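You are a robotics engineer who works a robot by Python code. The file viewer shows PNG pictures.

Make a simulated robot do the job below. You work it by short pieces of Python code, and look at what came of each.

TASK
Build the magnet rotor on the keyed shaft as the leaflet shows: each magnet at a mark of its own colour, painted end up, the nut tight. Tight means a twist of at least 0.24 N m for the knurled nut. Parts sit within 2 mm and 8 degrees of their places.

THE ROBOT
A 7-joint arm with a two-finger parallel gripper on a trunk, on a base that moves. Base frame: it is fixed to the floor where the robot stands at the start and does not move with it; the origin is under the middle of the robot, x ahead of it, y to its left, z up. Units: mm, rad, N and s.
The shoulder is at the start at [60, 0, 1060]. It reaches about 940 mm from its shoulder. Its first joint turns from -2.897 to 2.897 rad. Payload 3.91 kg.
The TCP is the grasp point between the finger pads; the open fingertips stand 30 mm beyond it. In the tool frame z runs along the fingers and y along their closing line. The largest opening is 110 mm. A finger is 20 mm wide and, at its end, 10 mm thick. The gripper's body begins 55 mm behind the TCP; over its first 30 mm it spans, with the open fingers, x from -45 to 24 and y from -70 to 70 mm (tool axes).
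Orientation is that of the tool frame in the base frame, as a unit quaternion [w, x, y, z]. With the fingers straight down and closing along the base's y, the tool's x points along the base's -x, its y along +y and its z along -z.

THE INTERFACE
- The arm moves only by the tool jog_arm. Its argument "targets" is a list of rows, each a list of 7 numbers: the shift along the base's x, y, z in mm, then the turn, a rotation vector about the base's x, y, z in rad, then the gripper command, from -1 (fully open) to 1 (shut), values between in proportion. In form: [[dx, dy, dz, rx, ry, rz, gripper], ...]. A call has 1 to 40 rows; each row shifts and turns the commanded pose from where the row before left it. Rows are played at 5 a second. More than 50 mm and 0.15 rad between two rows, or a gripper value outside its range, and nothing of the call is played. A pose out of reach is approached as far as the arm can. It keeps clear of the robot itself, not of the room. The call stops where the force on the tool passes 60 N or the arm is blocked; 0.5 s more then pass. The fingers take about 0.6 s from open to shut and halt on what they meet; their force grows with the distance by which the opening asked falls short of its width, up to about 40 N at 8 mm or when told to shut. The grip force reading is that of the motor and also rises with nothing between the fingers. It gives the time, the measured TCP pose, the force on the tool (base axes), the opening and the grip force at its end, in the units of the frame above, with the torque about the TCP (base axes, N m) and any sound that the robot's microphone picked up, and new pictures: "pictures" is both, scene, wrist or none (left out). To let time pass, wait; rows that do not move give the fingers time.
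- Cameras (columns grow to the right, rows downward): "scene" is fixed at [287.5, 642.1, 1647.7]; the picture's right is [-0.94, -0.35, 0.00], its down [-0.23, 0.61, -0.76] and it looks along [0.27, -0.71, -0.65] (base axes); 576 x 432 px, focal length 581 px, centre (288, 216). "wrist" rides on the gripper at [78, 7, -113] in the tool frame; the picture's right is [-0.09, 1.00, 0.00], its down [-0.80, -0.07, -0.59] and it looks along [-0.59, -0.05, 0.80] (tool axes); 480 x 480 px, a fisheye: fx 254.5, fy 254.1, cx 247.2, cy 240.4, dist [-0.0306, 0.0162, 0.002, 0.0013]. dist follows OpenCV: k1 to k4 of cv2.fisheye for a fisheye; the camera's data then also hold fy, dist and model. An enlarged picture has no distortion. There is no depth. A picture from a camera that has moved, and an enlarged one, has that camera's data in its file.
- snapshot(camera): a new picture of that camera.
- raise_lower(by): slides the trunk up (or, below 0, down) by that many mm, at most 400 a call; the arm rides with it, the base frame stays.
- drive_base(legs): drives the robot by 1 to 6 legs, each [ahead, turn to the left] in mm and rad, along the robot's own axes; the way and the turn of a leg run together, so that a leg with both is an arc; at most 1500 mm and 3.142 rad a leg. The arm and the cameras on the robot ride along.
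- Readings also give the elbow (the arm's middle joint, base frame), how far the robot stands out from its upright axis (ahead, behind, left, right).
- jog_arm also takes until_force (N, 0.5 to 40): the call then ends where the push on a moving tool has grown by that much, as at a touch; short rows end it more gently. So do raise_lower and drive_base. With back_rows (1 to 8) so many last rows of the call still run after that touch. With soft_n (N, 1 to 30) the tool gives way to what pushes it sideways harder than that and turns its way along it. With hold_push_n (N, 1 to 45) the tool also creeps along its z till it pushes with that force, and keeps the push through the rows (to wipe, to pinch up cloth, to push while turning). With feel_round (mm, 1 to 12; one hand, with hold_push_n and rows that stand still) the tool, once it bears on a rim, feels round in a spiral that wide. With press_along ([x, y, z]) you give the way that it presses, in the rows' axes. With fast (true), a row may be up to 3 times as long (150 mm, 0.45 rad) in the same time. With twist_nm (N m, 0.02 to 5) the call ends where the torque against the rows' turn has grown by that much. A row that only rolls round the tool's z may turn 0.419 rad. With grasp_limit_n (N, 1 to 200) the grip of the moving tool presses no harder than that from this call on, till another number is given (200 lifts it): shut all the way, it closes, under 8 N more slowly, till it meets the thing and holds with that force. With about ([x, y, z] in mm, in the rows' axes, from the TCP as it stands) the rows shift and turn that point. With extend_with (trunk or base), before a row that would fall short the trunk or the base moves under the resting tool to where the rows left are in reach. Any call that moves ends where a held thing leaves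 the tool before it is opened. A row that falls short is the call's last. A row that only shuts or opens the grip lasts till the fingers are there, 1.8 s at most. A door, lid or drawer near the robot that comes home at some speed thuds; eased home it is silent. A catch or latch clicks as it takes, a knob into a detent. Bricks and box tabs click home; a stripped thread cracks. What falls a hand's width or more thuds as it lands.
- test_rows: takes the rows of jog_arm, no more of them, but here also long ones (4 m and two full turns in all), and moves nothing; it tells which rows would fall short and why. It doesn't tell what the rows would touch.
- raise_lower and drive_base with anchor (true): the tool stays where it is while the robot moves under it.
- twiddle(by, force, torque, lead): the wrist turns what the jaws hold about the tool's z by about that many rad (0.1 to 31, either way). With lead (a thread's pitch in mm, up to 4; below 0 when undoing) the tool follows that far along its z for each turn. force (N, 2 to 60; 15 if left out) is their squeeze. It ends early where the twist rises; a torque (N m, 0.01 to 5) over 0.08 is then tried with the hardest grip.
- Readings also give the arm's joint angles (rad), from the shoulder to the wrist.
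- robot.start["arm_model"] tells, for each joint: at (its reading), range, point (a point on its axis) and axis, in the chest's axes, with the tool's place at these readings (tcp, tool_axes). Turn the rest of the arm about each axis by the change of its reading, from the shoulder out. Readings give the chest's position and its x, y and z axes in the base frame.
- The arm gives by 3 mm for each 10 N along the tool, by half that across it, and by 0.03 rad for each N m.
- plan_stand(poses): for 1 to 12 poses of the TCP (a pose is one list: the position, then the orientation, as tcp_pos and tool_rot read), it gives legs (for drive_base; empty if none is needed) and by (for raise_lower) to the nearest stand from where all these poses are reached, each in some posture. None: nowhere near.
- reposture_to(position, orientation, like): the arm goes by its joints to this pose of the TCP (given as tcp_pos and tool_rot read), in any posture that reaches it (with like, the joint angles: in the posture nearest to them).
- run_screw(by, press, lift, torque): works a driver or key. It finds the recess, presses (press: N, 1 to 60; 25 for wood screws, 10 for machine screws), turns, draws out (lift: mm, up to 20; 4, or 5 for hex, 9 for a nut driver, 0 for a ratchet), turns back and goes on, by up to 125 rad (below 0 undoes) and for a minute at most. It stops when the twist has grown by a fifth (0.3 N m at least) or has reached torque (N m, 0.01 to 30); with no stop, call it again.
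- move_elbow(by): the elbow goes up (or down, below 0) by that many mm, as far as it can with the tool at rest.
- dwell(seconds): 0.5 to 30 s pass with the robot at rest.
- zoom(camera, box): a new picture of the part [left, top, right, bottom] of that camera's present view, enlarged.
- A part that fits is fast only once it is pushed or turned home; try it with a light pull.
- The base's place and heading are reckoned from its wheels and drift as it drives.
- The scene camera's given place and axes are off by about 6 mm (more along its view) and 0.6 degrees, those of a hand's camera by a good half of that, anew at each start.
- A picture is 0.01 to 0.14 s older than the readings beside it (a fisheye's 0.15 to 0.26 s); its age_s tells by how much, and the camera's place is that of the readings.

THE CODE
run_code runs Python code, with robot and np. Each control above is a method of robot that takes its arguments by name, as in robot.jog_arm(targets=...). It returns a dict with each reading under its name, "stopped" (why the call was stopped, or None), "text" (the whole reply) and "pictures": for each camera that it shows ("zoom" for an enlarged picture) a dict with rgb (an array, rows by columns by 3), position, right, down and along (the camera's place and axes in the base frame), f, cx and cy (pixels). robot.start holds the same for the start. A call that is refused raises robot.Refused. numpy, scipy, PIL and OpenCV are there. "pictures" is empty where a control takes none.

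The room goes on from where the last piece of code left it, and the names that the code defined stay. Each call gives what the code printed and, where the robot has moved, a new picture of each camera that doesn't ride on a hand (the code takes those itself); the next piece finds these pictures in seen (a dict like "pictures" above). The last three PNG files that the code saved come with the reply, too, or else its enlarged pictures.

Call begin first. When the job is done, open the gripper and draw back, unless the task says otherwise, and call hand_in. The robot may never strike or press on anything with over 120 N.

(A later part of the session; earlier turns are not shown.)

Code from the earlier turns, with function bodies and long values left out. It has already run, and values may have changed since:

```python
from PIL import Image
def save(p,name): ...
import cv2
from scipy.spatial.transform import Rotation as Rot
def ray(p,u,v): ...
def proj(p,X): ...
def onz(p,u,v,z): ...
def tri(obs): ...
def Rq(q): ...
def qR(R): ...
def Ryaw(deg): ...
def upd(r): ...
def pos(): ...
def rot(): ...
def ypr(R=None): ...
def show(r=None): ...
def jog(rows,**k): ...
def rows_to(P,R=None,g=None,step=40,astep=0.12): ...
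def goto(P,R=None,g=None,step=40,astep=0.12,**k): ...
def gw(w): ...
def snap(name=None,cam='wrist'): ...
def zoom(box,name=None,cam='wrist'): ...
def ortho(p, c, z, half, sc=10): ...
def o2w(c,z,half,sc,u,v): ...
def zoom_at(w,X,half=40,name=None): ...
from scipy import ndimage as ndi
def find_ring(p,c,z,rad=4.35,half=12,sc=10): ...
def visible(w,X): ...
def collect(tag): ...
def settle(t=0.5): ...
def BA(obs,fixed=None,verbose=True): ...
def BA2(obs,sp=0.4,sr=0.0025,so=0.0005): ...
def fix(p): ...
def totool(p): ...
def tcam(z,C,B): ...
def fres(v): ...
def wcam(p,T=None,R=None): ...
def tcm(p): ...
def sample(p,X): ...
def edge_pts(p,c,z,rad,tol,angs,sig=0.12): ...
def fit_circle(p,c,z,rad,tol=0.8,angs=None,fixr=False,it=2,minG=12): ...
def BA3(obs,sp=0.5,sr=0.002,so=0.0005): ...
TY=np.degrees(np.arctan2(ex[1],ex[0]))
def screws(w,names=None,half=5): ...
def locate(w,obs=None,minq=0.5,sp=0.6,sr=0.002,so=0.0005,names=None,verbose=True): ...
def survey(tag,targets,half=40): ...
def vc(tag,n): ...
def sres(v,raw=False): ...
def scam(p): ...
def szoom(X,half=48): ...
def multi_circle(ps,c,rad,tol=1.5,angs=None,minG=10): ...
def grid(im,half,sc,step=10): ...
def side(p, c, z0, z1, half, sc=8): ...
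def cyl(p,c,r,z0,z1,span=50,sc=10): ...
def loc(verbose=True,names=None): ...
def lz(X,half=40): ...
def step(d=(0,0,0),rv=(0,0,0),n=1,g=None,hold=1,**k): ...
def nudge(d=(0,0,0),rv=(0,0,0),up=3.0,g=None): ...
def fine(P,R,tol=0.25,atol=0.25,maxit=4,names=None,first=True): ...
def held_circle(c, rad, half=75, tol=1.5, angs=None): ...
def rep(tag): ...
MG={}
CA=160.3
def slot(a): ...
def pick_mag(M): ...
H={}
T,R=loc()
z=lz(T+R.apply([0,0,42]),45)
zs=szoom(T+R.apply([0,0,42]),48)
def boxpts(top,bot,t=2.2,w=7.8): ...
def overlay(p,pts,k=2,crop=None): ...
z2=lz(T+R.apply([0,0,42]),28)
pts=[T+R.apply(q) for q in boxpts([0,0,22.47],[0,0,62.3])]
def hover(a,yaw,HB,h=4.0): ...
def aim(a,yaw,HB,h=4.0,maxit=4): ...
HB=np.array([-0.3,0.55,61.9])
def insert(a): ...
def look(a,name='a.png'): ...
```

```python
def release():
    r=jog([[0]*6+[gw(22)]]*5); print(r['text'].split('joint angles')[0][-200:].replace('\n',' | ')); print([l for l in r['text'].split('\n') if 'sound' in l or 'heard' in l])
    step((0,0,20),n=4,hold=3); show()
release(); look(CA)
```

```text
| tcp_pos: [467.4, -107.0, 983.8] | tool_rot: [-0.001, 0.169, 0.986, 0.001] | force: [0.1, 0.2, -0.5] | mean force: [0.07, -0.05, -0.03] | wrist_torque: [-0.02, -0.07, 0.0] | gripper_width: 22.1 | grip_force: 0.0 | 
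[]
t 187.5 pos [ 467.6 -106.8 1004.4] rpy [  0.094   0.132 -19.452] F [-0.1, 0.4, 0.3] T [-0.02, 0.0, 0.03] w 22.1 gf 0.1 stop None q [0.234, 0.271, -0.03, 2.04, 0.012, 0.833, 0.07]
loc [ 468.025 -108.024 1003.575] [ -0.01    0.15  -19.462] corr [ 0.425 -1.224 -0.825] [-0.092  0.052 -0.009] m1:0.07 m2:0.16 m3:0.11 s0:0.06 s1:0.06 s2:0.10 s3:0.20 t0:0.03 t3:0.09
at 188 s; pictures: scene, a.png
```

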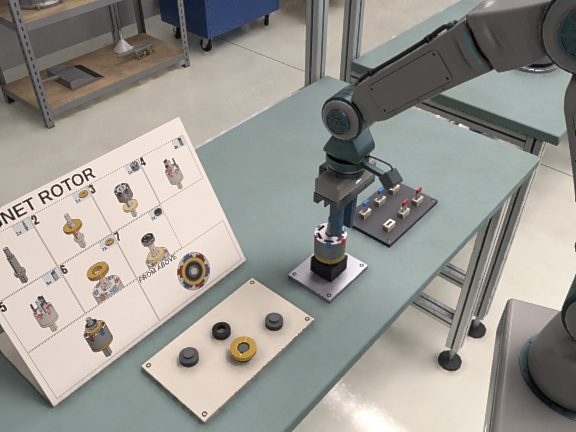

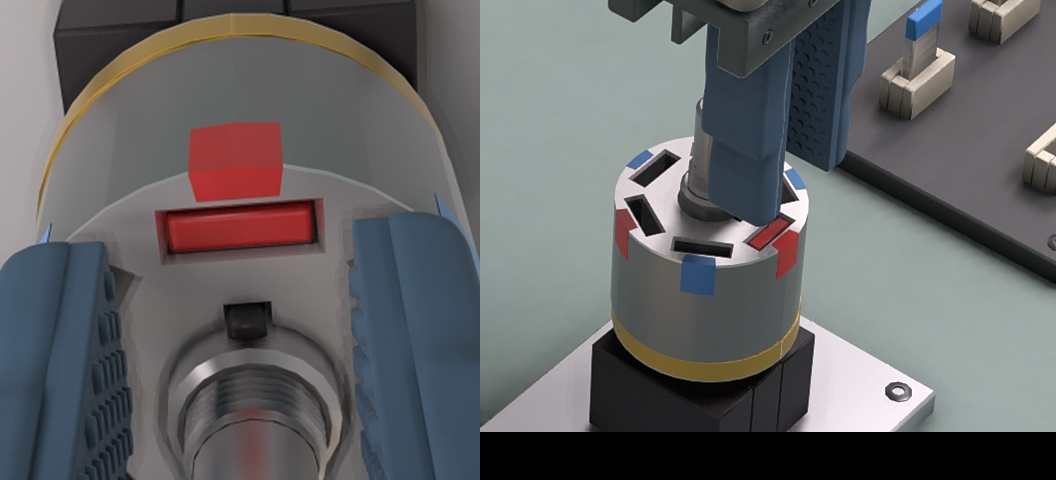

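```python
def mag_edges(zt,ztop):
    def prof(X):
        im,ok=sample(zt,X); return np.linalg.norm(ndi.gaussian_filter1d(im.mean(0),2.0,axis=0,order=1,mode='nearest'),axis=1)
    zz=np.arange(ztop+33,ztop+45,0.1); yy=np.arange(-5,5.1,0.5)
    g=prof(np.stack(np.broadcast_arrays(2.2,yy[:,None],zz[None,:]),-1)); za=zz[g.argmax()]; gz=g.max()
    out=[]
    for s in(-1,1):
        y=s*np.arange(5.8,10,0.04); zq=np.arange(za-7,za-1.5,0.5)
        g=prof(np.stack(np.broadcast_arrays(2.2,y[None,:],zq[:,None]),-1))
        pk=[i for i in range(1,len(g)-1) if g[i]>g[i-1] and g[i]>=g[i+1] and g[i]>0.45*g.max()]
        out.append(y[pk[-1]] if pk else np.nan)
    return za-ztop,out,gz
ref=mag_edges(tcm(z2),22.47); print(ref)
def measure_mag():
    w=tcm(snap()); zt=tcm(zoom_at(w,[0,0,42],28)); zt0=H['top'][2]
    la,ys,gz=mag_edges(zt,zt0)
    HB=np.array([-0.4+(la-ref[0])*0.437,0.55+np.mean(ys)-np.mean(ref[1]),zt0+39.4]); print('edges',la,ys,gz,'HB',HB)
    Image.fromarray(overlay(zt,boxpts([H['top'][0],0,zt0],HB))[200:820,200:760]).save('m.png'); return HB
def fetch(n):
    M=MG[n]; p=pos()
    goto([p[0],p[1],1045],None,step=30); goto([M[0],M[1],1045],Ryaw(TY),g=gw(28)); goto([M[0],M[1],945],Ryaw(TY),step=25); settle()
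    fine([M[0],M[1],940],Ryaw(TY),tol=0.5,atol=0.4,maxit=3,first=False)
    if not pick_mag(M): return None
    return measure_mag()
HB=fetch('r1')
if HB is not None: d=hover(CA-120,CA-120,HB)
```

```text
(np.float64(37.90000000000007), [np.float64(-7.440000000000001), np.float64(8.320000000000002)], np.float32(8.7418585))
 err [ 0.359  0.107 -5.534] [ 0.211  0.075 -0.247]
 err [-0.362 -1.056  0.23 ] [ 0.218  0.125 -0.278]
 err [ 0.194  0.525 -0.057] [-0.215 -0.137  0.257]
loc [ 391.673 -324.454  921.514] [  0.178   0.164 -20.159] corr [ 1.073 -0.554  0.114] [-0.022  0.019 -0.011] m0:0.04 m1:0.06 m2:0.20 m3:0.05 s0:0.07 s3:0.19
t 198.6 pos [ 390.6 -323.7  921.1] rpy [ -0.08    0.451 -20.149] F [0.2, 0.5, 0.8] T [0.02, 0.0, 0.0] w 14.9 gf 23.7 stop None q [0.634, 0.506, -0.173, 1.963, 0.126, 0.689, -0.531]
loc [ 391.691 -324.222  921.359] [ -0.043   0.434 -20.225] corr [ 1.091 -0.522  0.259] [ 0.029 -0.029 -0.076] m0:0.01 m1:0.08 m2:0.16 s0:0.07 s3:0.09
top in tool [ 0.462 -0.32  21.563]
t 200.6 pos [ 390.  -323.4  945.9] rpy [ -0.06    0.338 -20.149] F [0.4, -0.1, -0.5] T [0.02, 0.01, 0.01] w 14.9 gf 23.5 stop None q [0.627, 0.461, -0.182, 1.955, 0.113, 0.744, -0.52]
t 201.7 pos [ 388.9 -323.3  976.8] rpy [ -0.08    0.451 -20.149] F [0.5, -0.5, 0.1] T [0.01, 0.0, -0.03] w 14.9 gf 23.8 stop None q [0.62, 0.408, -0.19, 1.932, 0.098, 0.819, -0.51]
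edges 36.70000000000005 [np.float64(-7.880000000000002), np.float64(7.240000000000001)] 9.221426 HB [-0.924 -0.21  60.963]
 err [-2.026  1.01  -5.533] [ 0.065 -0.163  0.159]
 err [ 0.681 -0.007 -0.102] [-0.042 -0.18  -0.354]
 err [-0.085  0.055 -0.251] [ 0.043 -0.212  0.147]
t 211.5 pos [ 504.9 -101.7 1017.7] rpy [ 0.079  0.215 40.133] F [-0.1, 0.7, 1.0] T [-0.03, -0.03, -0.02] w 14.9 gf 23.5 stop None q [0.309, 0.328, 0.101, 1.906, -0.042, 0.915, -0.888]
at 212 s; pictures: scene, m.png, a.png
```

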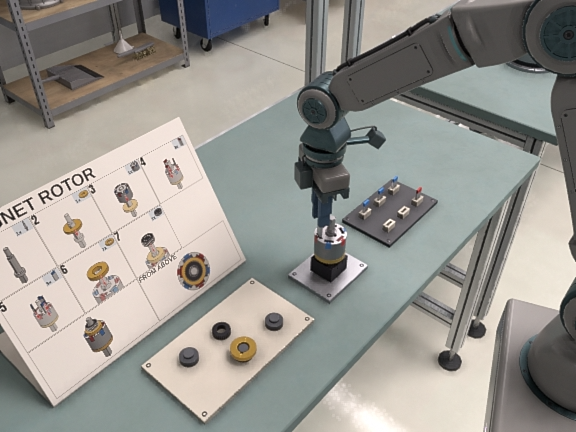

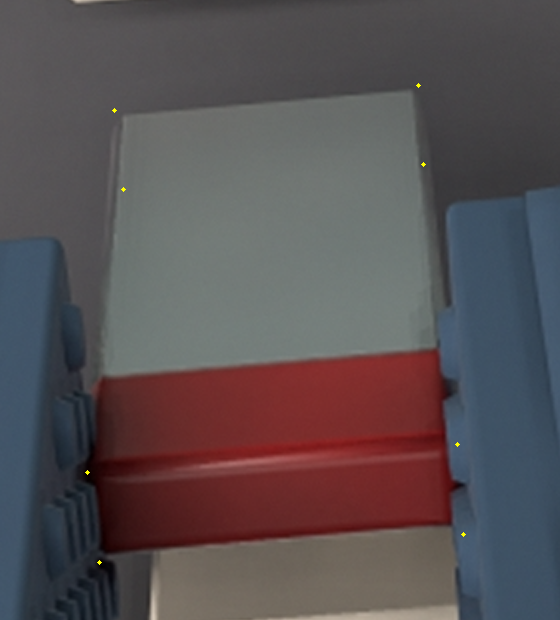

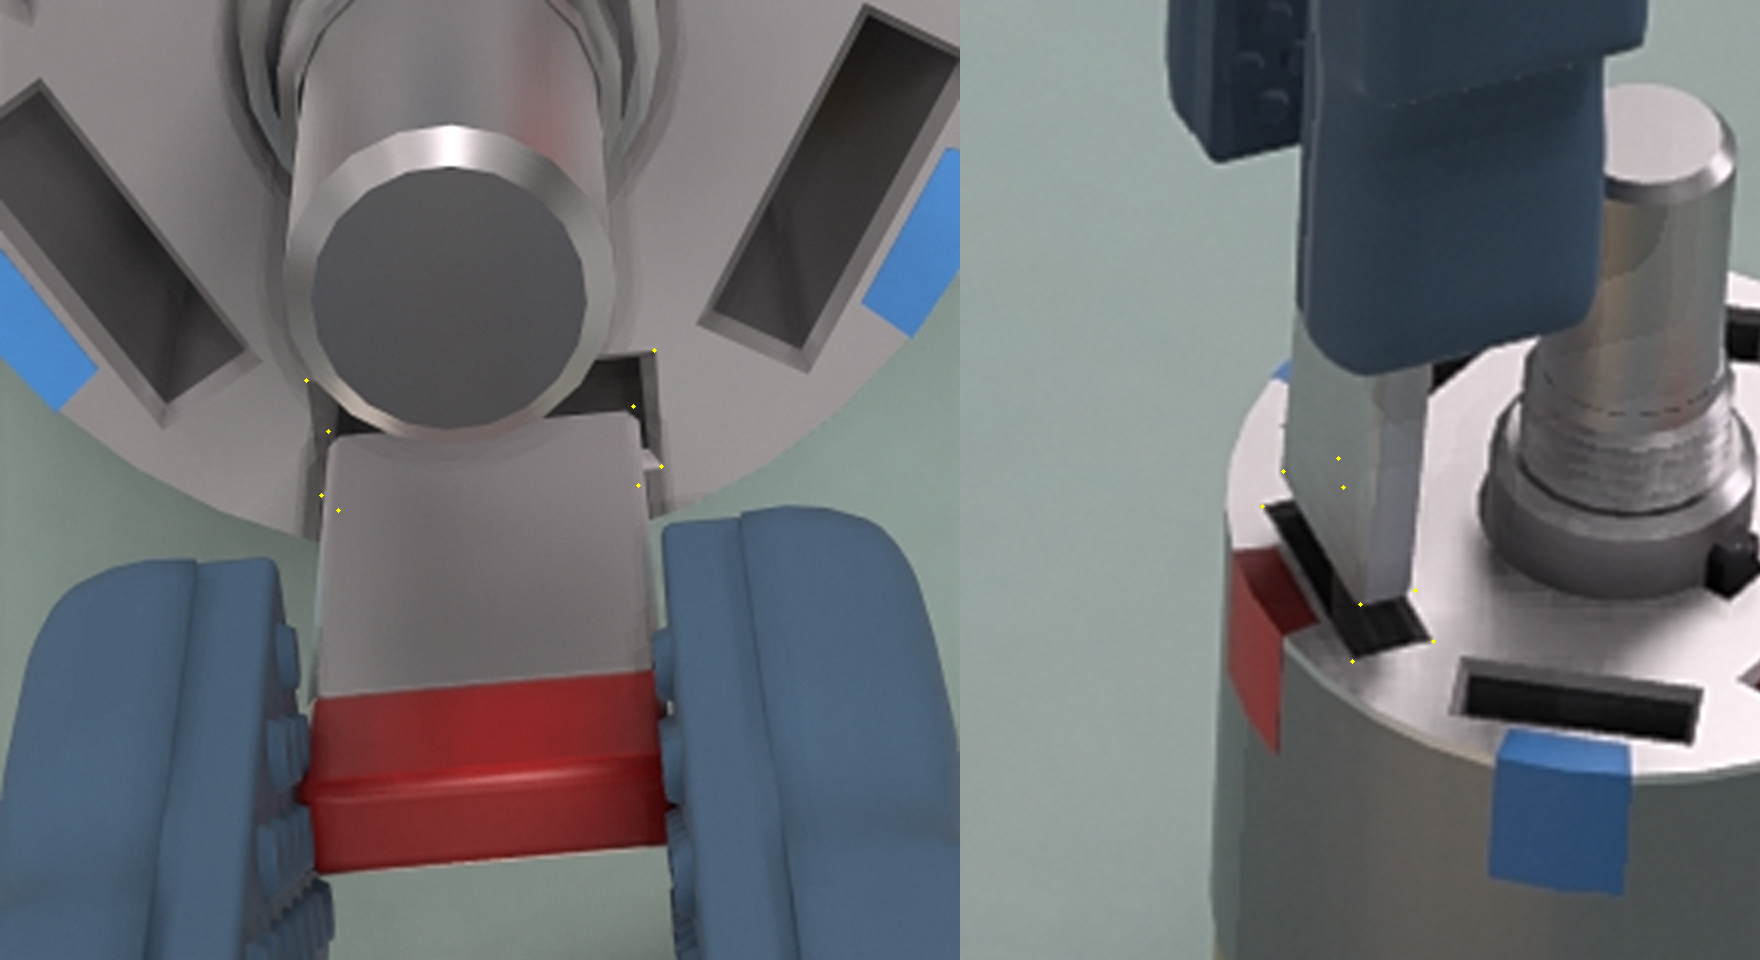

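```python
def mag_R(yaw,HB,frac=0.85):
    d=HB-np.array([H['top'][0]+0.05,0.05,H['top'][2]]); d/=np.linalg.norm(d)
    return Ryaw(yaw)*Rot.from_rotvec(np.cross(d,[0,0,1])*frac)
def aim(a,yaw,HB,h=4.0,maxit=5):
    Sx=slot(a); Rt=mag_R(yaw,HB)
    for i in range(maxit):
        T,R=loc(verbose=False); d=Sx+[0,0,h]-(T+R.apply(HB)); rv=(Rt*R.inv()).as_rotvec(); print(' err',d,np.degrees(rv))
        if np.linalg.norm(d[:2])<0.4 and abs(d[2])<1 and np.degrees(abs(rv).max())<0.6: break
        if i<maxit-1:
            rv=rv-np.clip(rv*0.5,-0.002,0.002); nudge(d-np.clip(d*0.4,-0.2,0.2)-np.cross(rv,R.apply(HB)),rv)
    z=lz(Sx+[0,0,8],30); zs=szoom(Sx+[0,0,10],48)
    er=np.array([np.cos(np.radians(a)),np.sin(np.radians(a)),0]); et=np.cross([0,0,1],er)
    pts=[Sx+er*i*3.25+et*j*9.05 for i in(-1,1) for j in(-1,1)]+[T+R.apply(HB+np.array([i*2.2,j*7.8,0])) for i in(-1,1) for j in(-1,1)]
    Image.fromarray(np.hstack([overlay(z,pts),overlay(zs,pts,4)[384:1344,752:1552]])[150:900]).save('a.png'); show(); return d
def hover(a,yaw,HB,h=4.0):
    Sx=slot(a); Rt=mag_R(yaw,HB); P=Sx+[0,0,h]-Rt.apply(HB)
    p=pos(); goto([p[0],p[1],1070],None,step=30); goto([P[0],P[1],1070],Rt,step=30,astep=0.12); settle()
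    T,R=loc(verbose=False); d=P+[0,0,5]-T; rv=(Rt*R.inv()).as_rotvec()
    step((d[0],d[1],0),rv,hold=0); r=step((0,0,d[2]),n=10,hold=3,until_force=4)
    if r['stopped']: show(); return None
    return aim(a,yaw,HB,h)
def insert(a):
    r=step((0,0,-10),n=7,hold=2,until_force=4); show()
    if r['stopped']: return False
    T,R=loc(verbose=False); print('T',T)
    r=step((0,0,985.0-T[2]),n=12,hold=3,until_force=5); show()
    return not r['stopped']
d=aim(CA-120,CA-120,HB)
if np.linalg.norm(d[:2])<0.6:
    ok=insert(CA-120); look(CA-120,'b.png')
```

```text
err [-0.079  0.055 -0.245] [-0.856  1.354  0.148]
 err [ 0.032  0.185 -0.314] [0.117 0.343 0.142]
t 212.8 pos [ 505.5  -99.7 1018.7] rpy [ 0.082  1.556 40.241] F [-0.3, 0.5, -0.6] T [0.01, 0.02, 0.01] w 14.9 gf 23.5 stop None q [0.291, 0.335, 0.096, 1.894, -0.065, 0.934, -0.864]
t 214.8 pos [ 506.1 -100.  1008.5] rpy [ 0.082  1.556 40.241] F [-0.3, 0.0, 0.3] T [-0.02, 0.04, 0.05] w 14.9 gf 23.9 stop None q [0.29, 0.349, 0.094, 1.906, -0.068, 0.908, -0.86]
T [ 505.618 -100.576 1008.7  ]
t 218.0 pos [ 505.3 -100.   983.7] rpy [ 0.082  1.556 40.241] F [1.2, 0.0, -0.5] T [-0.01, -0.02, -0.02] w 14.9 gf 23.3 stop None q [0.288, 0.386, 0.093, 1.932, -0.073, 0.845, -0.853]
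loc [ 505.55 -100.6   984.21] [ 0.019  1.569 40.149] corr [ 0.25 -0.6   0.51] [-0.056 -0.031 -0.091] m2:0.03 s0:0.06 s1:0.02 s3:0.08 t0:0.03 t3:0.06
at 218 s; pictures: scene, a.png, b.png
```

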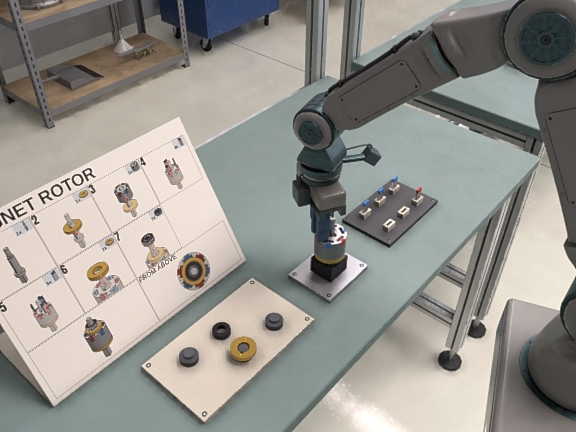

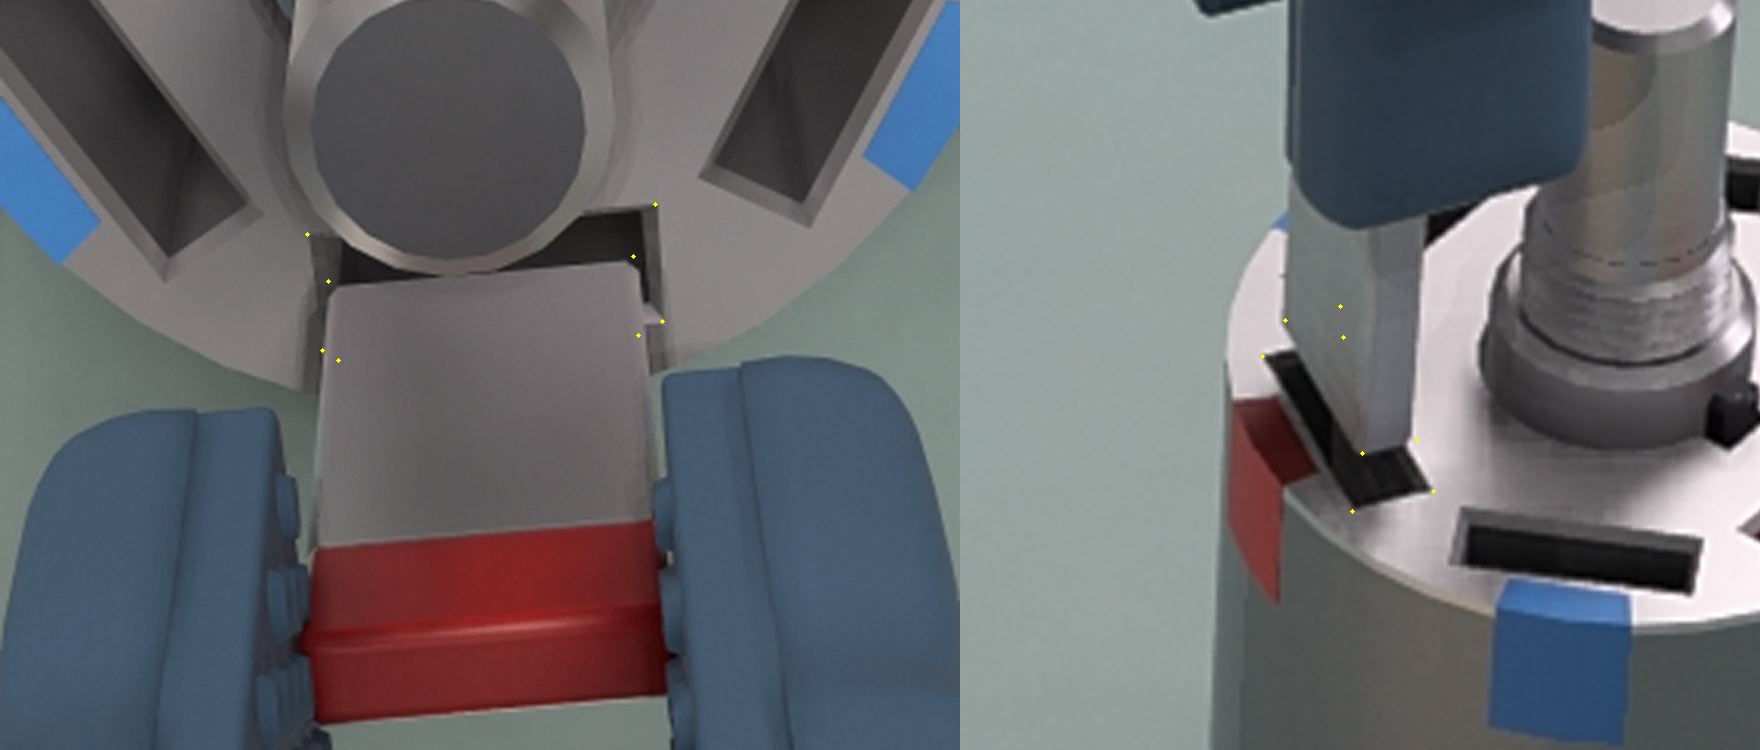

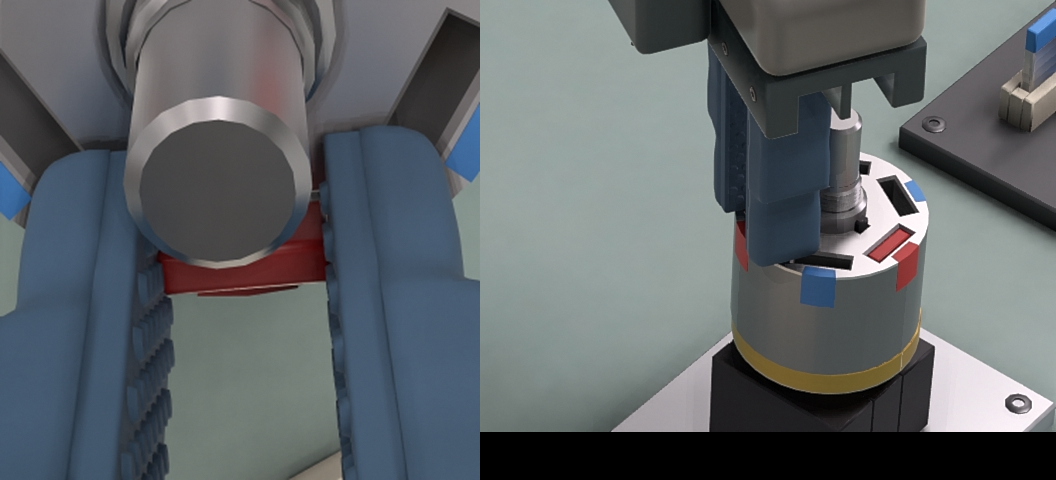

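```python
release(); look(CA-120,'b.png')
HB=fetch('r2')
if HB is not None: d=hover(CA-240,CA-240,HB)
```

```text
_pos: [505.3, -100.0, 983.7] | tool_rot: [-0.013, -0.344, 0.939, -0.004] | force: [0.3, -0.2, -1.0] | mean force: [0.05, -0.01, -0.09] | wrist_torque: [-0.02, 0.01, -0.03] | gripper_width: 21.9 | grip_force: 0.1 | 
[]
t 220.9 pos [ 505.2 -100.3 1004.6] rpy [ 0.082  1.556 40.241] F [-0.4, 1.5, 0.6] T [0.01, -0.01, 0.04] w 21.9 gf 0.0 stop None q [0.29, 0.354, 0.094, 1.909, -0.068, 0.897, -0.859]
loc [ 505.567 -100.632 1004.829] [ 0.037  1.555 40.158] corr [ 0.367 -0.332  0.229] [-0.033 -0.03  -0.082] m2:0.03 s0:0.04 s1:0.05 s3:0.07 t0:0.03 t3:0.04
 err [-0.768 -0.691 -3.966] [-0.134  0.077 -0.253]
 err [ 0.125  0.088 -0.025] [0.112 0.185 0.068]
loc [ 373.005 -377.293  921.301] [ -0.002  -0.142 -19.98 ] corr [ 1.005  0.507 -0.399] [-0.03  -0.02  -0.057] m0:0.01 m1:0.07 m2:0.30 m3:0.01 s3:0.08
t 232.4 pos [ 371.5 -375.9  921.8] rpy [  0.02   -0.113 -19.923] F [-0.3, 0.2, 0.8] T [0.01, 0.02, 0.02] w 15.0 gf 24.2 stop None q [0.74, 0.55, -0.176, 1.88, 0.141, 0.721, -0.651]
loc [ 372.672 -376.178  922.064] [ -0.023  -0.159 -19.978] corr [ 1.172 -0.278  0.264] [-0.056 -0.029 -0.055] m0:0.01 m1:0.05 m2:0.35 s3:0.12
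top in tool [ 0.669  0.486 22.262]
t 234.4 pos [ 371.  -374.8  945.7] rpy [  0.02   -0.113 -19.923] F [-0.2, -1.1, -0.6] T [0.0, -0.01, 0.01] w 15.0 gf 24.0 stop None q [0.735, 0.51, -0.185, 1.868, 0.131, 0.773, -0.642]
t 235.5 pos [ 369.1 -375.6  975.9] rpy [  0.02   -0.113 -19.923] F [-0.6, 0.0, 0.0] T [0.03, 0.0, -0.03] w 15.0 gf 24.5 stop None q [0.728, 0.457, -0.194, 1.848, 0.117, 0.845, -0.632]
edges 40.0000000000001 [np.float64(-8.040000000000003), np.float64(7.360000000000001)] 9.794627 HB [ 0.518 -0.23  61.662]
 err [-0.822 -3.349 -3.575] [-0.157 -0.189 -0.045]
 err [-0.959  0.592 -0.697] [ 0.082  0.295 -0.044]
 err [-0.258  0.088 -0.14 ] [ 0.007 -0.005 -0.055]
t 245.4 pos [ 492.6 -138.  1019.9] rpy [  0.249   0.059 -79.699] F [-1.1, 0.2, -0.1] T [0.03, -0.03, 0.01] w 15.0 gf 24.3 stop None q [0.136, 0.323, -0.208, 1.918, 0.091, 0.906, 1.0]
at 245 s; pictures: scene, b.png, m.png, a.png
```

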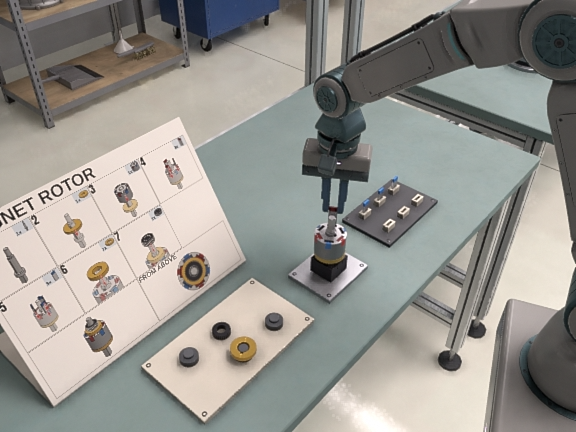

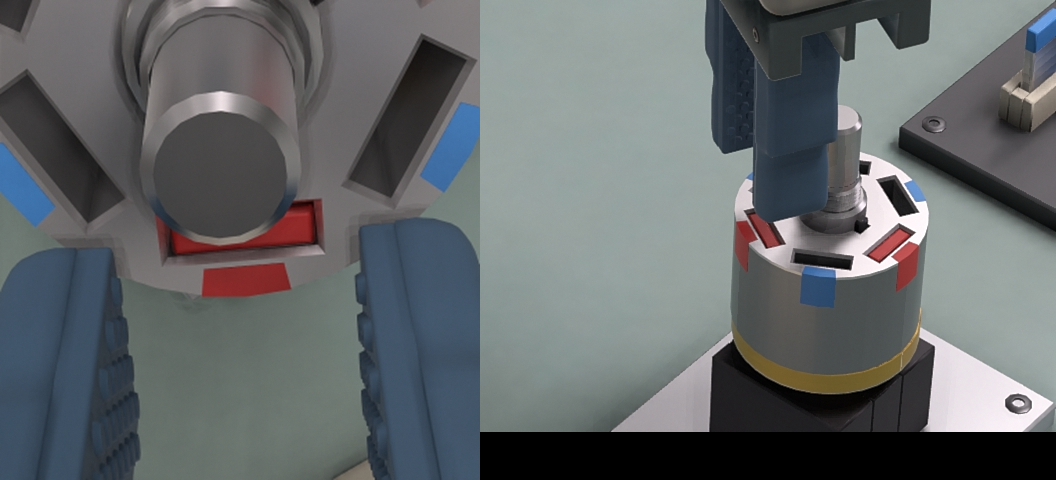

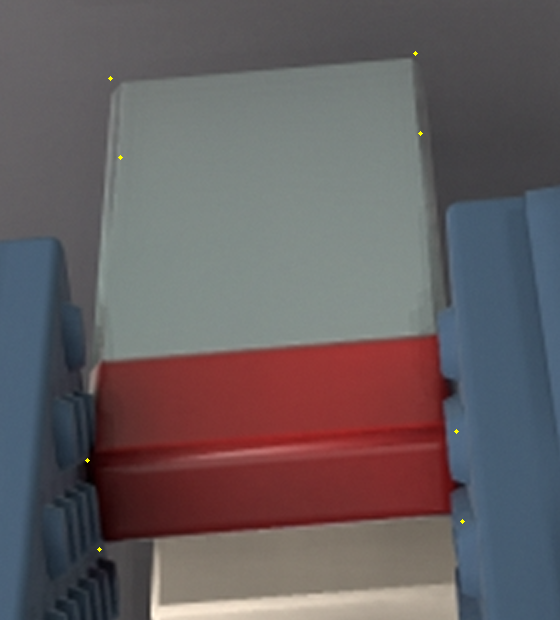

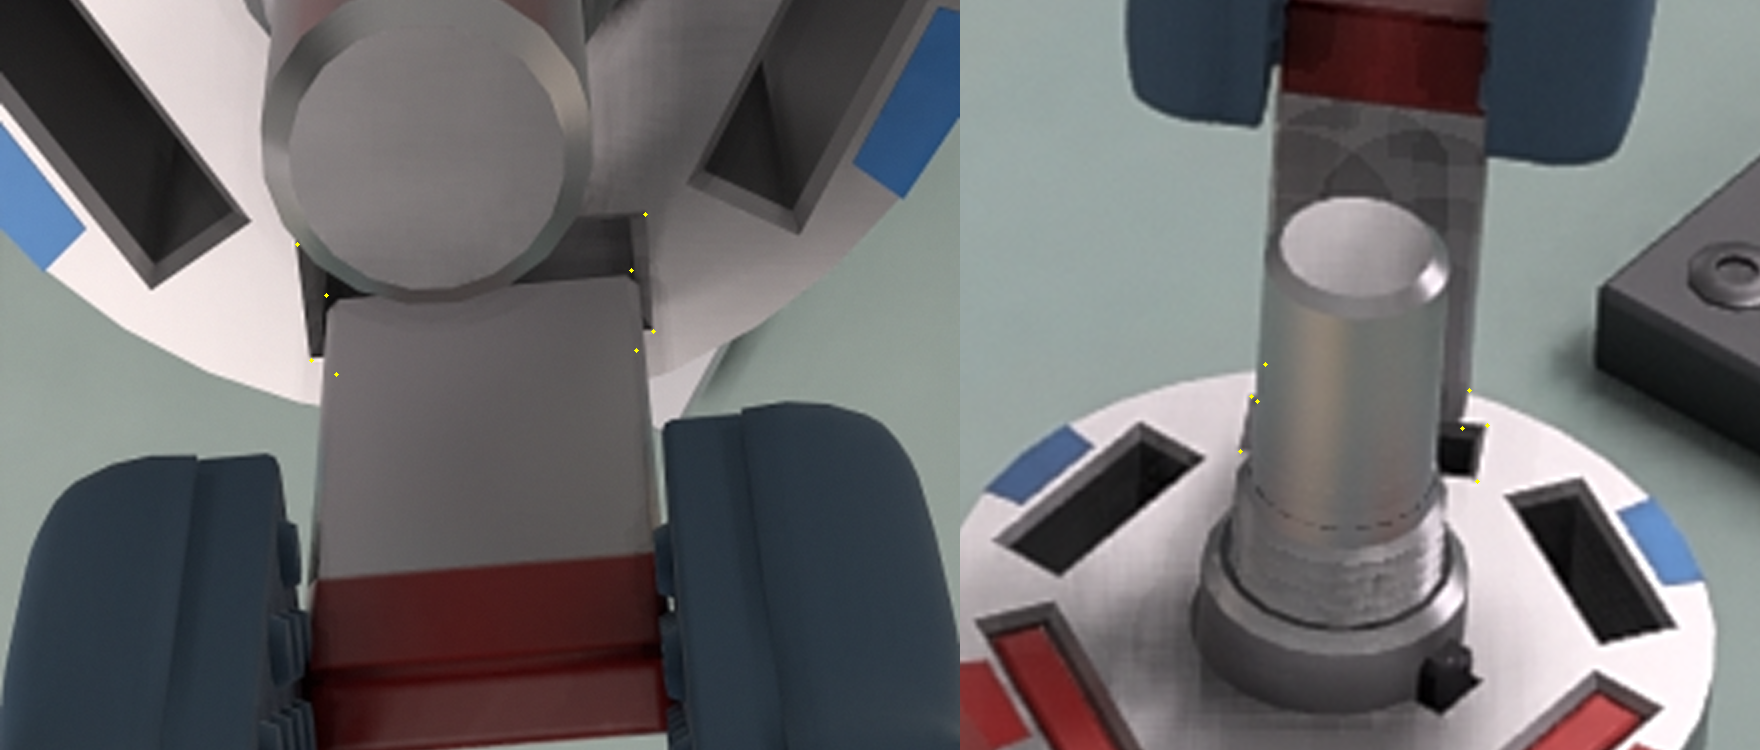

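```python
ok=insert(CA-240)
if ok: release()
look(CA-240,'b.png')
```

```text
t 247.4 pos [ 492.1 -138.4 1009.4] rpy [  0.367   0.454 -79.536] F [0.6, 1.6, 0.0] T [0.12, -0.01, -0.01] w 15.0 gf 24.1 stop None q [0.141, 0.337, -0.204, 1.929, 0.099, 0.883, 0.991]
T [ 492.459 -138.046 1009.066]
t 250.6 pos [ 491.3 -136.1  984.4] rpy [  0.176   0.147 -79.611] F [0.1, -0.3, -0.2] T [0.02, 0.02, -0.03] w 15.0 gf 24.1 stop None q [0.143, 0.374, -0.201, 1.957, 0.108, 0.819, 0.984]
.0 | tcp_pos: [491.4, -136.1, 984.4] | tool_rot: [0.0, 0.64, 0.768, 0.002] | force: [-0.3, -0.9, 0.1] | mean force: [-0.12, 0.03, -0.18] | wrist_torque: [-0.02, 0.04, -0.03] | gripper_width: 21.8 | grip_force: 0.0 | 
[]
t 253.5 pos [ 492.5 -136.9 1004.9] rpy [  0.176   0.147 -79.611] F [1.0, 0.1, -0.3] T [0.02, 0.0, 0.01] w 21.8 gf 0.2 stop None q [0.138, 0.344, -0.206, 1.932, 0.098, 0.871, 0.993]
loc [ 493.117 -137.694 1005.16 ] [  0.297   0.213 -79.66 ] corr [ 0.617 -0.794  0.26 ] [ 0.087 -0.107 -0.049] m1:0.04 m2:0.24 s0:0.12 s1:0.08 s2:0.09 t3:0.10
at 254 s; pictures: scene, b.png
```

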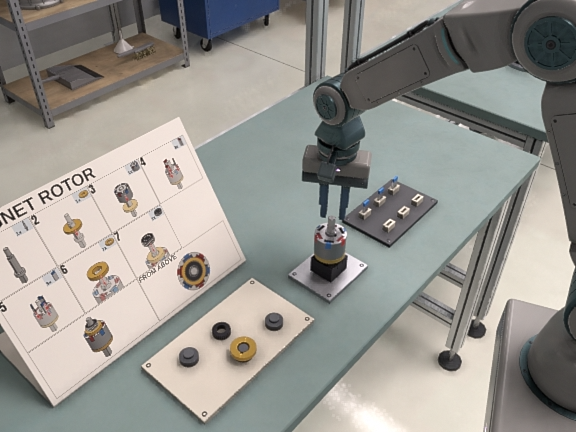

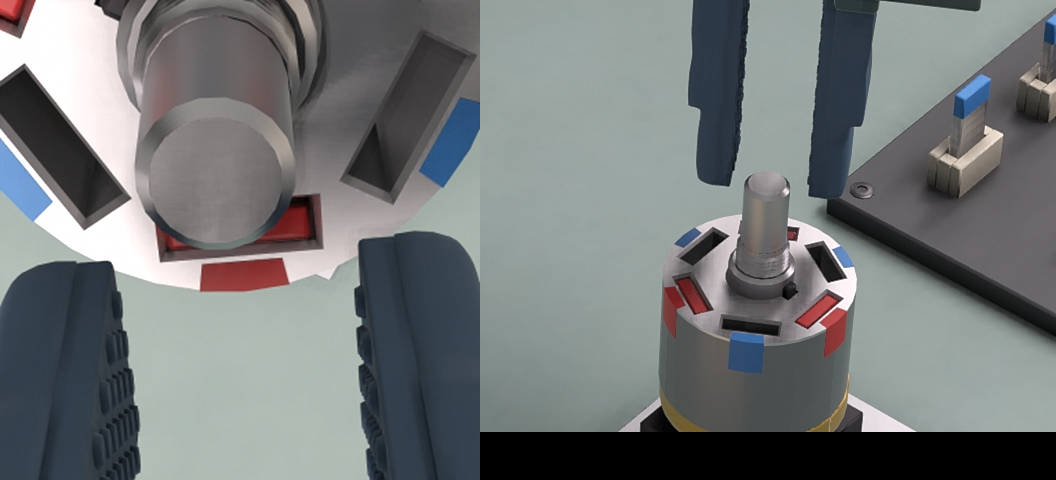

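```python
HB=fetch('b0')
if HB is not None: d=hover(CA-60,CA-240,HB)
```

```text
err [ 0.257 -2.615 -4.961] [ 0.018 -0.113  0.03 ]
 err [ 0.486 -0.371 -0.772] [ 0.056 -0.043  0.026]
 err [-0.135 -0.359  0.488] [ 0.01  -0.056  0.046]
loc [ 466.545 -293.346  921.444] [ -0.063   0.077 -19.945] corr [ 0.845 -0.446  0.444] [ 0.06  -0.039 -0.022] m0:0.01 m1:0.03 s0:0.05 s3:0.04
t 267.0 pos [ 465.2 -293.   922.6] rpy [ -0.133   0.093 -19.923] F [0.3, 0.4, 0.1] T [-0.01, 0.01, -0.02] w 15.3 gf 23.4 stop None q [0.55, 0.571, -0.099, 1.833, 0.077, 0.744, -0.342]
loc [ 466.016 -293.266  921.917] [ -0.075   0.037 -19.951] corr [ 0.816 -0.266 -0.683] [ 0.035 -0.072 -0.028] m0:0.03 m1:0.07 m2:0.28 s0:0.02 s3:0.07
top in tool [ 0.21  -0.159 22.117]
t 269.1 pos [ 464.3 -292.8  946. ] rpy [ -0.133   0.093 -19.923] F [-0.7, 0.5, -1.0] T [-0.01, 0.03, 0.03] w 15.3 gf 24.1 stop None q [0.546, 0.529, -0.103, 1.822, 0.07, 0.796, -0.337]
t 270.1 pos [ 464.6 -292.5  976.9] rpy [ -0.133   0.093 -19.923] F [-0.3, -1.1, 0.1] T [0.05, -0.01, -0.03] w 15.3 gf 23.9 stop None q [0.541, 0.48, -0.108, 1.801, 0.063, 0.866, -0.332]
edges 37.90000000000007 [np.float64(-7.920000000000002), np.float64(7.920000000000002)] 1.1990035 HB [-0.4    0.11  61.517]
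 err [ 0.626 -0.637 -4.596] [ 0.118 -0.082 -0.107]
 err [ 1.08   0.563 -0.356] [ 0.131 -0.132 -0.097]
 err [-0.527 -0.244  0.252] [-0.02   0.416 -0.121]
 err [-0.388 -0.558 -0.307] [-0.254 -0.212 -0.133]
 err [-0.465 -0.334 -0.032] [ 0.158 -0.033  0.394]
t 282.5 pos [ 485.8  -93.3 1018. ] rpy [ -0.105   0.66  -80.023] F [0.1, -0.2, -1.3] T [0.01, 0.0, -0.02] w 15.3 gf 24.1 stop None q [0.08, 0.286, -0.166, 1.97, 0.07, 0.897, 1.114]
at 283 s; pictures: scene, m.png, a.png
```

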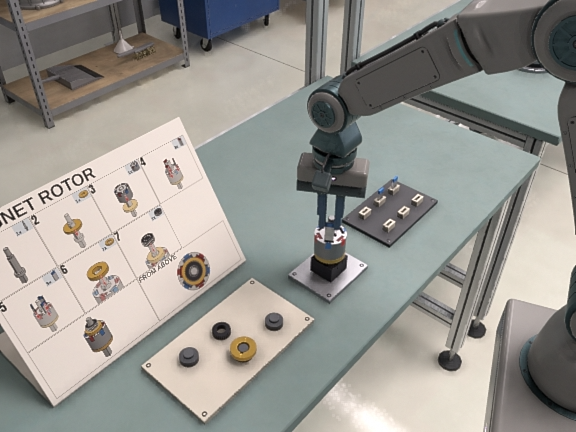

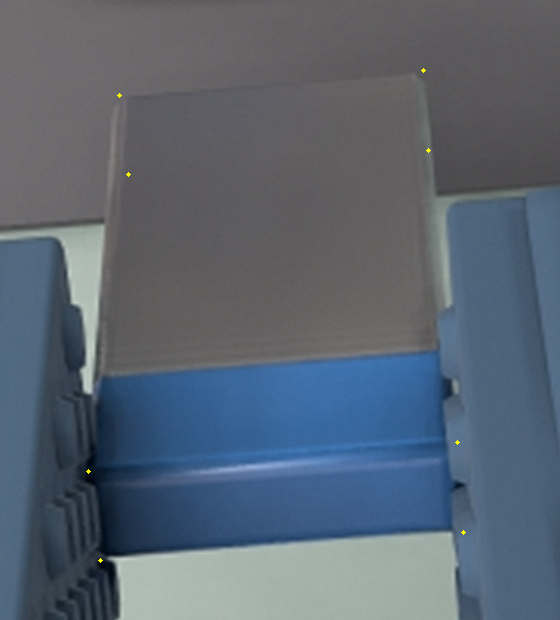

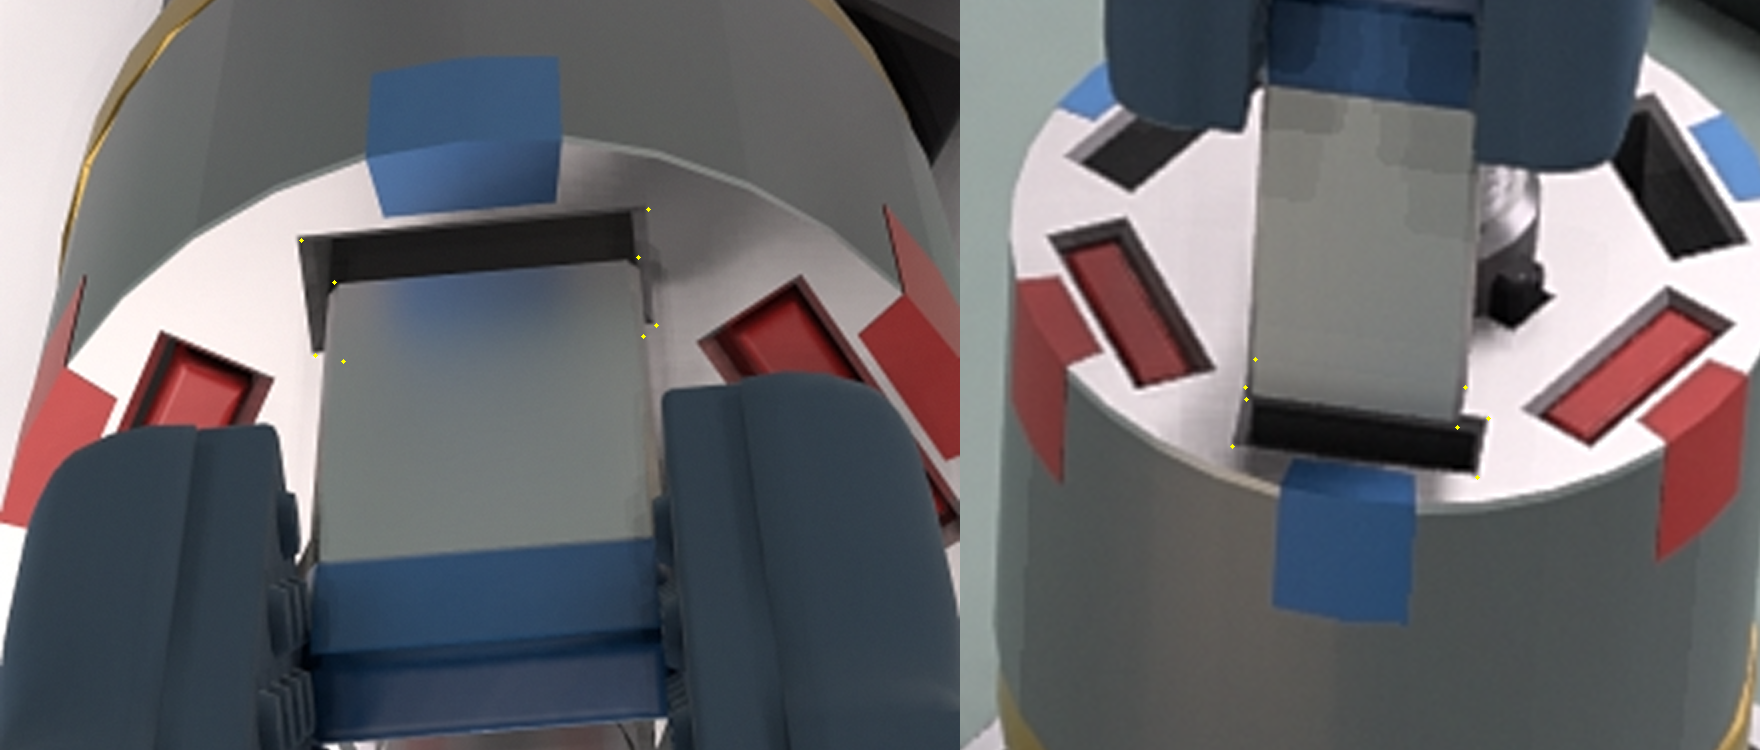

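```python
ok=insert(CA-60)
if ok: release()
look(CA-60,'b.png')
if ok:
    HB=fetch('b1')
    if HB is not None: d=hover(CA-180,CA-180,HB)
```

```text
t 284.5 pos [ 485.5  -95.  1010. ] rpy [ -0.179   0.748 -80.023] F [0.0, 0.1, -0.3] T [-0.02, 0.01, -0.01] w 15.3 gf 24.0 stop None q [0.082, 0.298, -0.164, 1.983, 0.075, 0.873, 1.108]
T [ 485.524  -94.753 1009.516]
t 287.7 pos [485.7 -94.1 985.6] rpy [ -0.105   0.66  -80.023] F [0.3, -0.1, 1.1] T [0.0, 0.01, -0.02] w 15.3 gf 24.7 stop None q [0.086, 0.337, -0.161, 2.009, 0.086, 0.81, 1.1]
89.1 | tcp_pos: [485.8, -94.0, 985.5] | tool_rot: [-0.005, 0.643, 0.766, 0.003] | force: [0.6, 0.5, -0.8] | mean force: [0.03, 0.03, -0.15] | wrist_torque: [0.0, 0.02, 0.02] | gripper_width: 22.1 | grip_force: 0.0 | 
[]
t 290.6 pos [ 485.6  -94.8 1003.7] rpy [ -0.105   0.66  -80.023] F [-0.1, -0.3, -1.1] T [0.02, -0.02, 0.01] w 22.1 gf 0.1 stop None q [0.082, 0.305, -0.166, 1.988, 0.077, 0.86, 1.107]
loc [ 485.077  -95.1   1005.163] [ -0.119   0.658 -80.092] corr [-0.523 -0.3    1.463] [-0.004  0.014 -0.069] m1:0.06 s0:0.11 s1:0.02 s2:0.11 t0:0.07 t3:0.04
 err [-0.018 -1.193 -6.759] [0.025 0.255 0.206]
 err [-0.725  0.097 -0.059] [0.048 0.259 0.208]
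 err [0.282 0.554 0.047] [0.064 0.284 0.22 ]
loc [ 447.003 -343.798  919.781] [  0.07   -0.202 -20.107] corr [0.403 0.402 0.381] [-0.076  0.032  0.042] m0:0.13 m1:0.04 m2:0.19 m3:0.14 s3:0.11
t 303.8 pos [ 446.3 -343.6  920.5] rpy [  0.073   0.246 -20.036] F [1.1, 0.0, 0.4] T [-0.02, 0.0, -0.03] w 15.0 gf 23.8 stop None q [0.67, 0.609, -0.077, 1.766, 0.063, 0.773, -0.429]
loc [ 447.352 -344.376  920.148] [  0.039   0.174 -20.104] corr [ 1.052 -0.776 -0.352] [-0.057 -0.056 -0.068] m0:0.10 m1:0.13 m2:0.11 m3:0.15 s3:0.19
top in tool [ 0.457 -0.339 20.349]
t 305.8 pos [ 445.4 -344.9  944.8] rpy [  0.053   0.358 -20.036] F [0.2, 0.4, -0.6] T [0.03, 0.01, -0.01] w 15.0 gf 23.5 stop None q [0.668, 0.569, -0.082, 1.752, 0.059, 0.827, -0.426]
t 306.9 pos [ 446.4 -344.9  974.2] rpy [  0.073   0.246 -20.036] F [-0.7, 0.3, -0.2] T [0.0, 0.01, 0.01] w 15.0 gf 24.1 stop None q [0.665, 0.527, -0.086, 1.726, 0.056, 0.895, -0.422]
edges 37.500000000000064 [np.float64(-7.960000000000002), np.float64(7.280000000000001)] 1.0341066 HB [-0.575 -0.23  59.749]
 err [-0.018 -0.92  -5.559] [-0.027  0.041 -0.007]
 err [-0.076  0.385 -0.616] [-0.021  0.08  -0.004]
t 315.1 pos [ 510.1 -122.8 1017.4] rpy [  0.369   1.227 -19.693] F [-0.3, -0.7, 0.7] T [-0.01, 0.01, -0.02] w 15.0 gf 24.3 stop None q [0.281, 0.358, 0.012, 1.861, 0.005, 0.944, 0.07]
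at 315 s; pictures: scene, b.png, m.png, a.png
```

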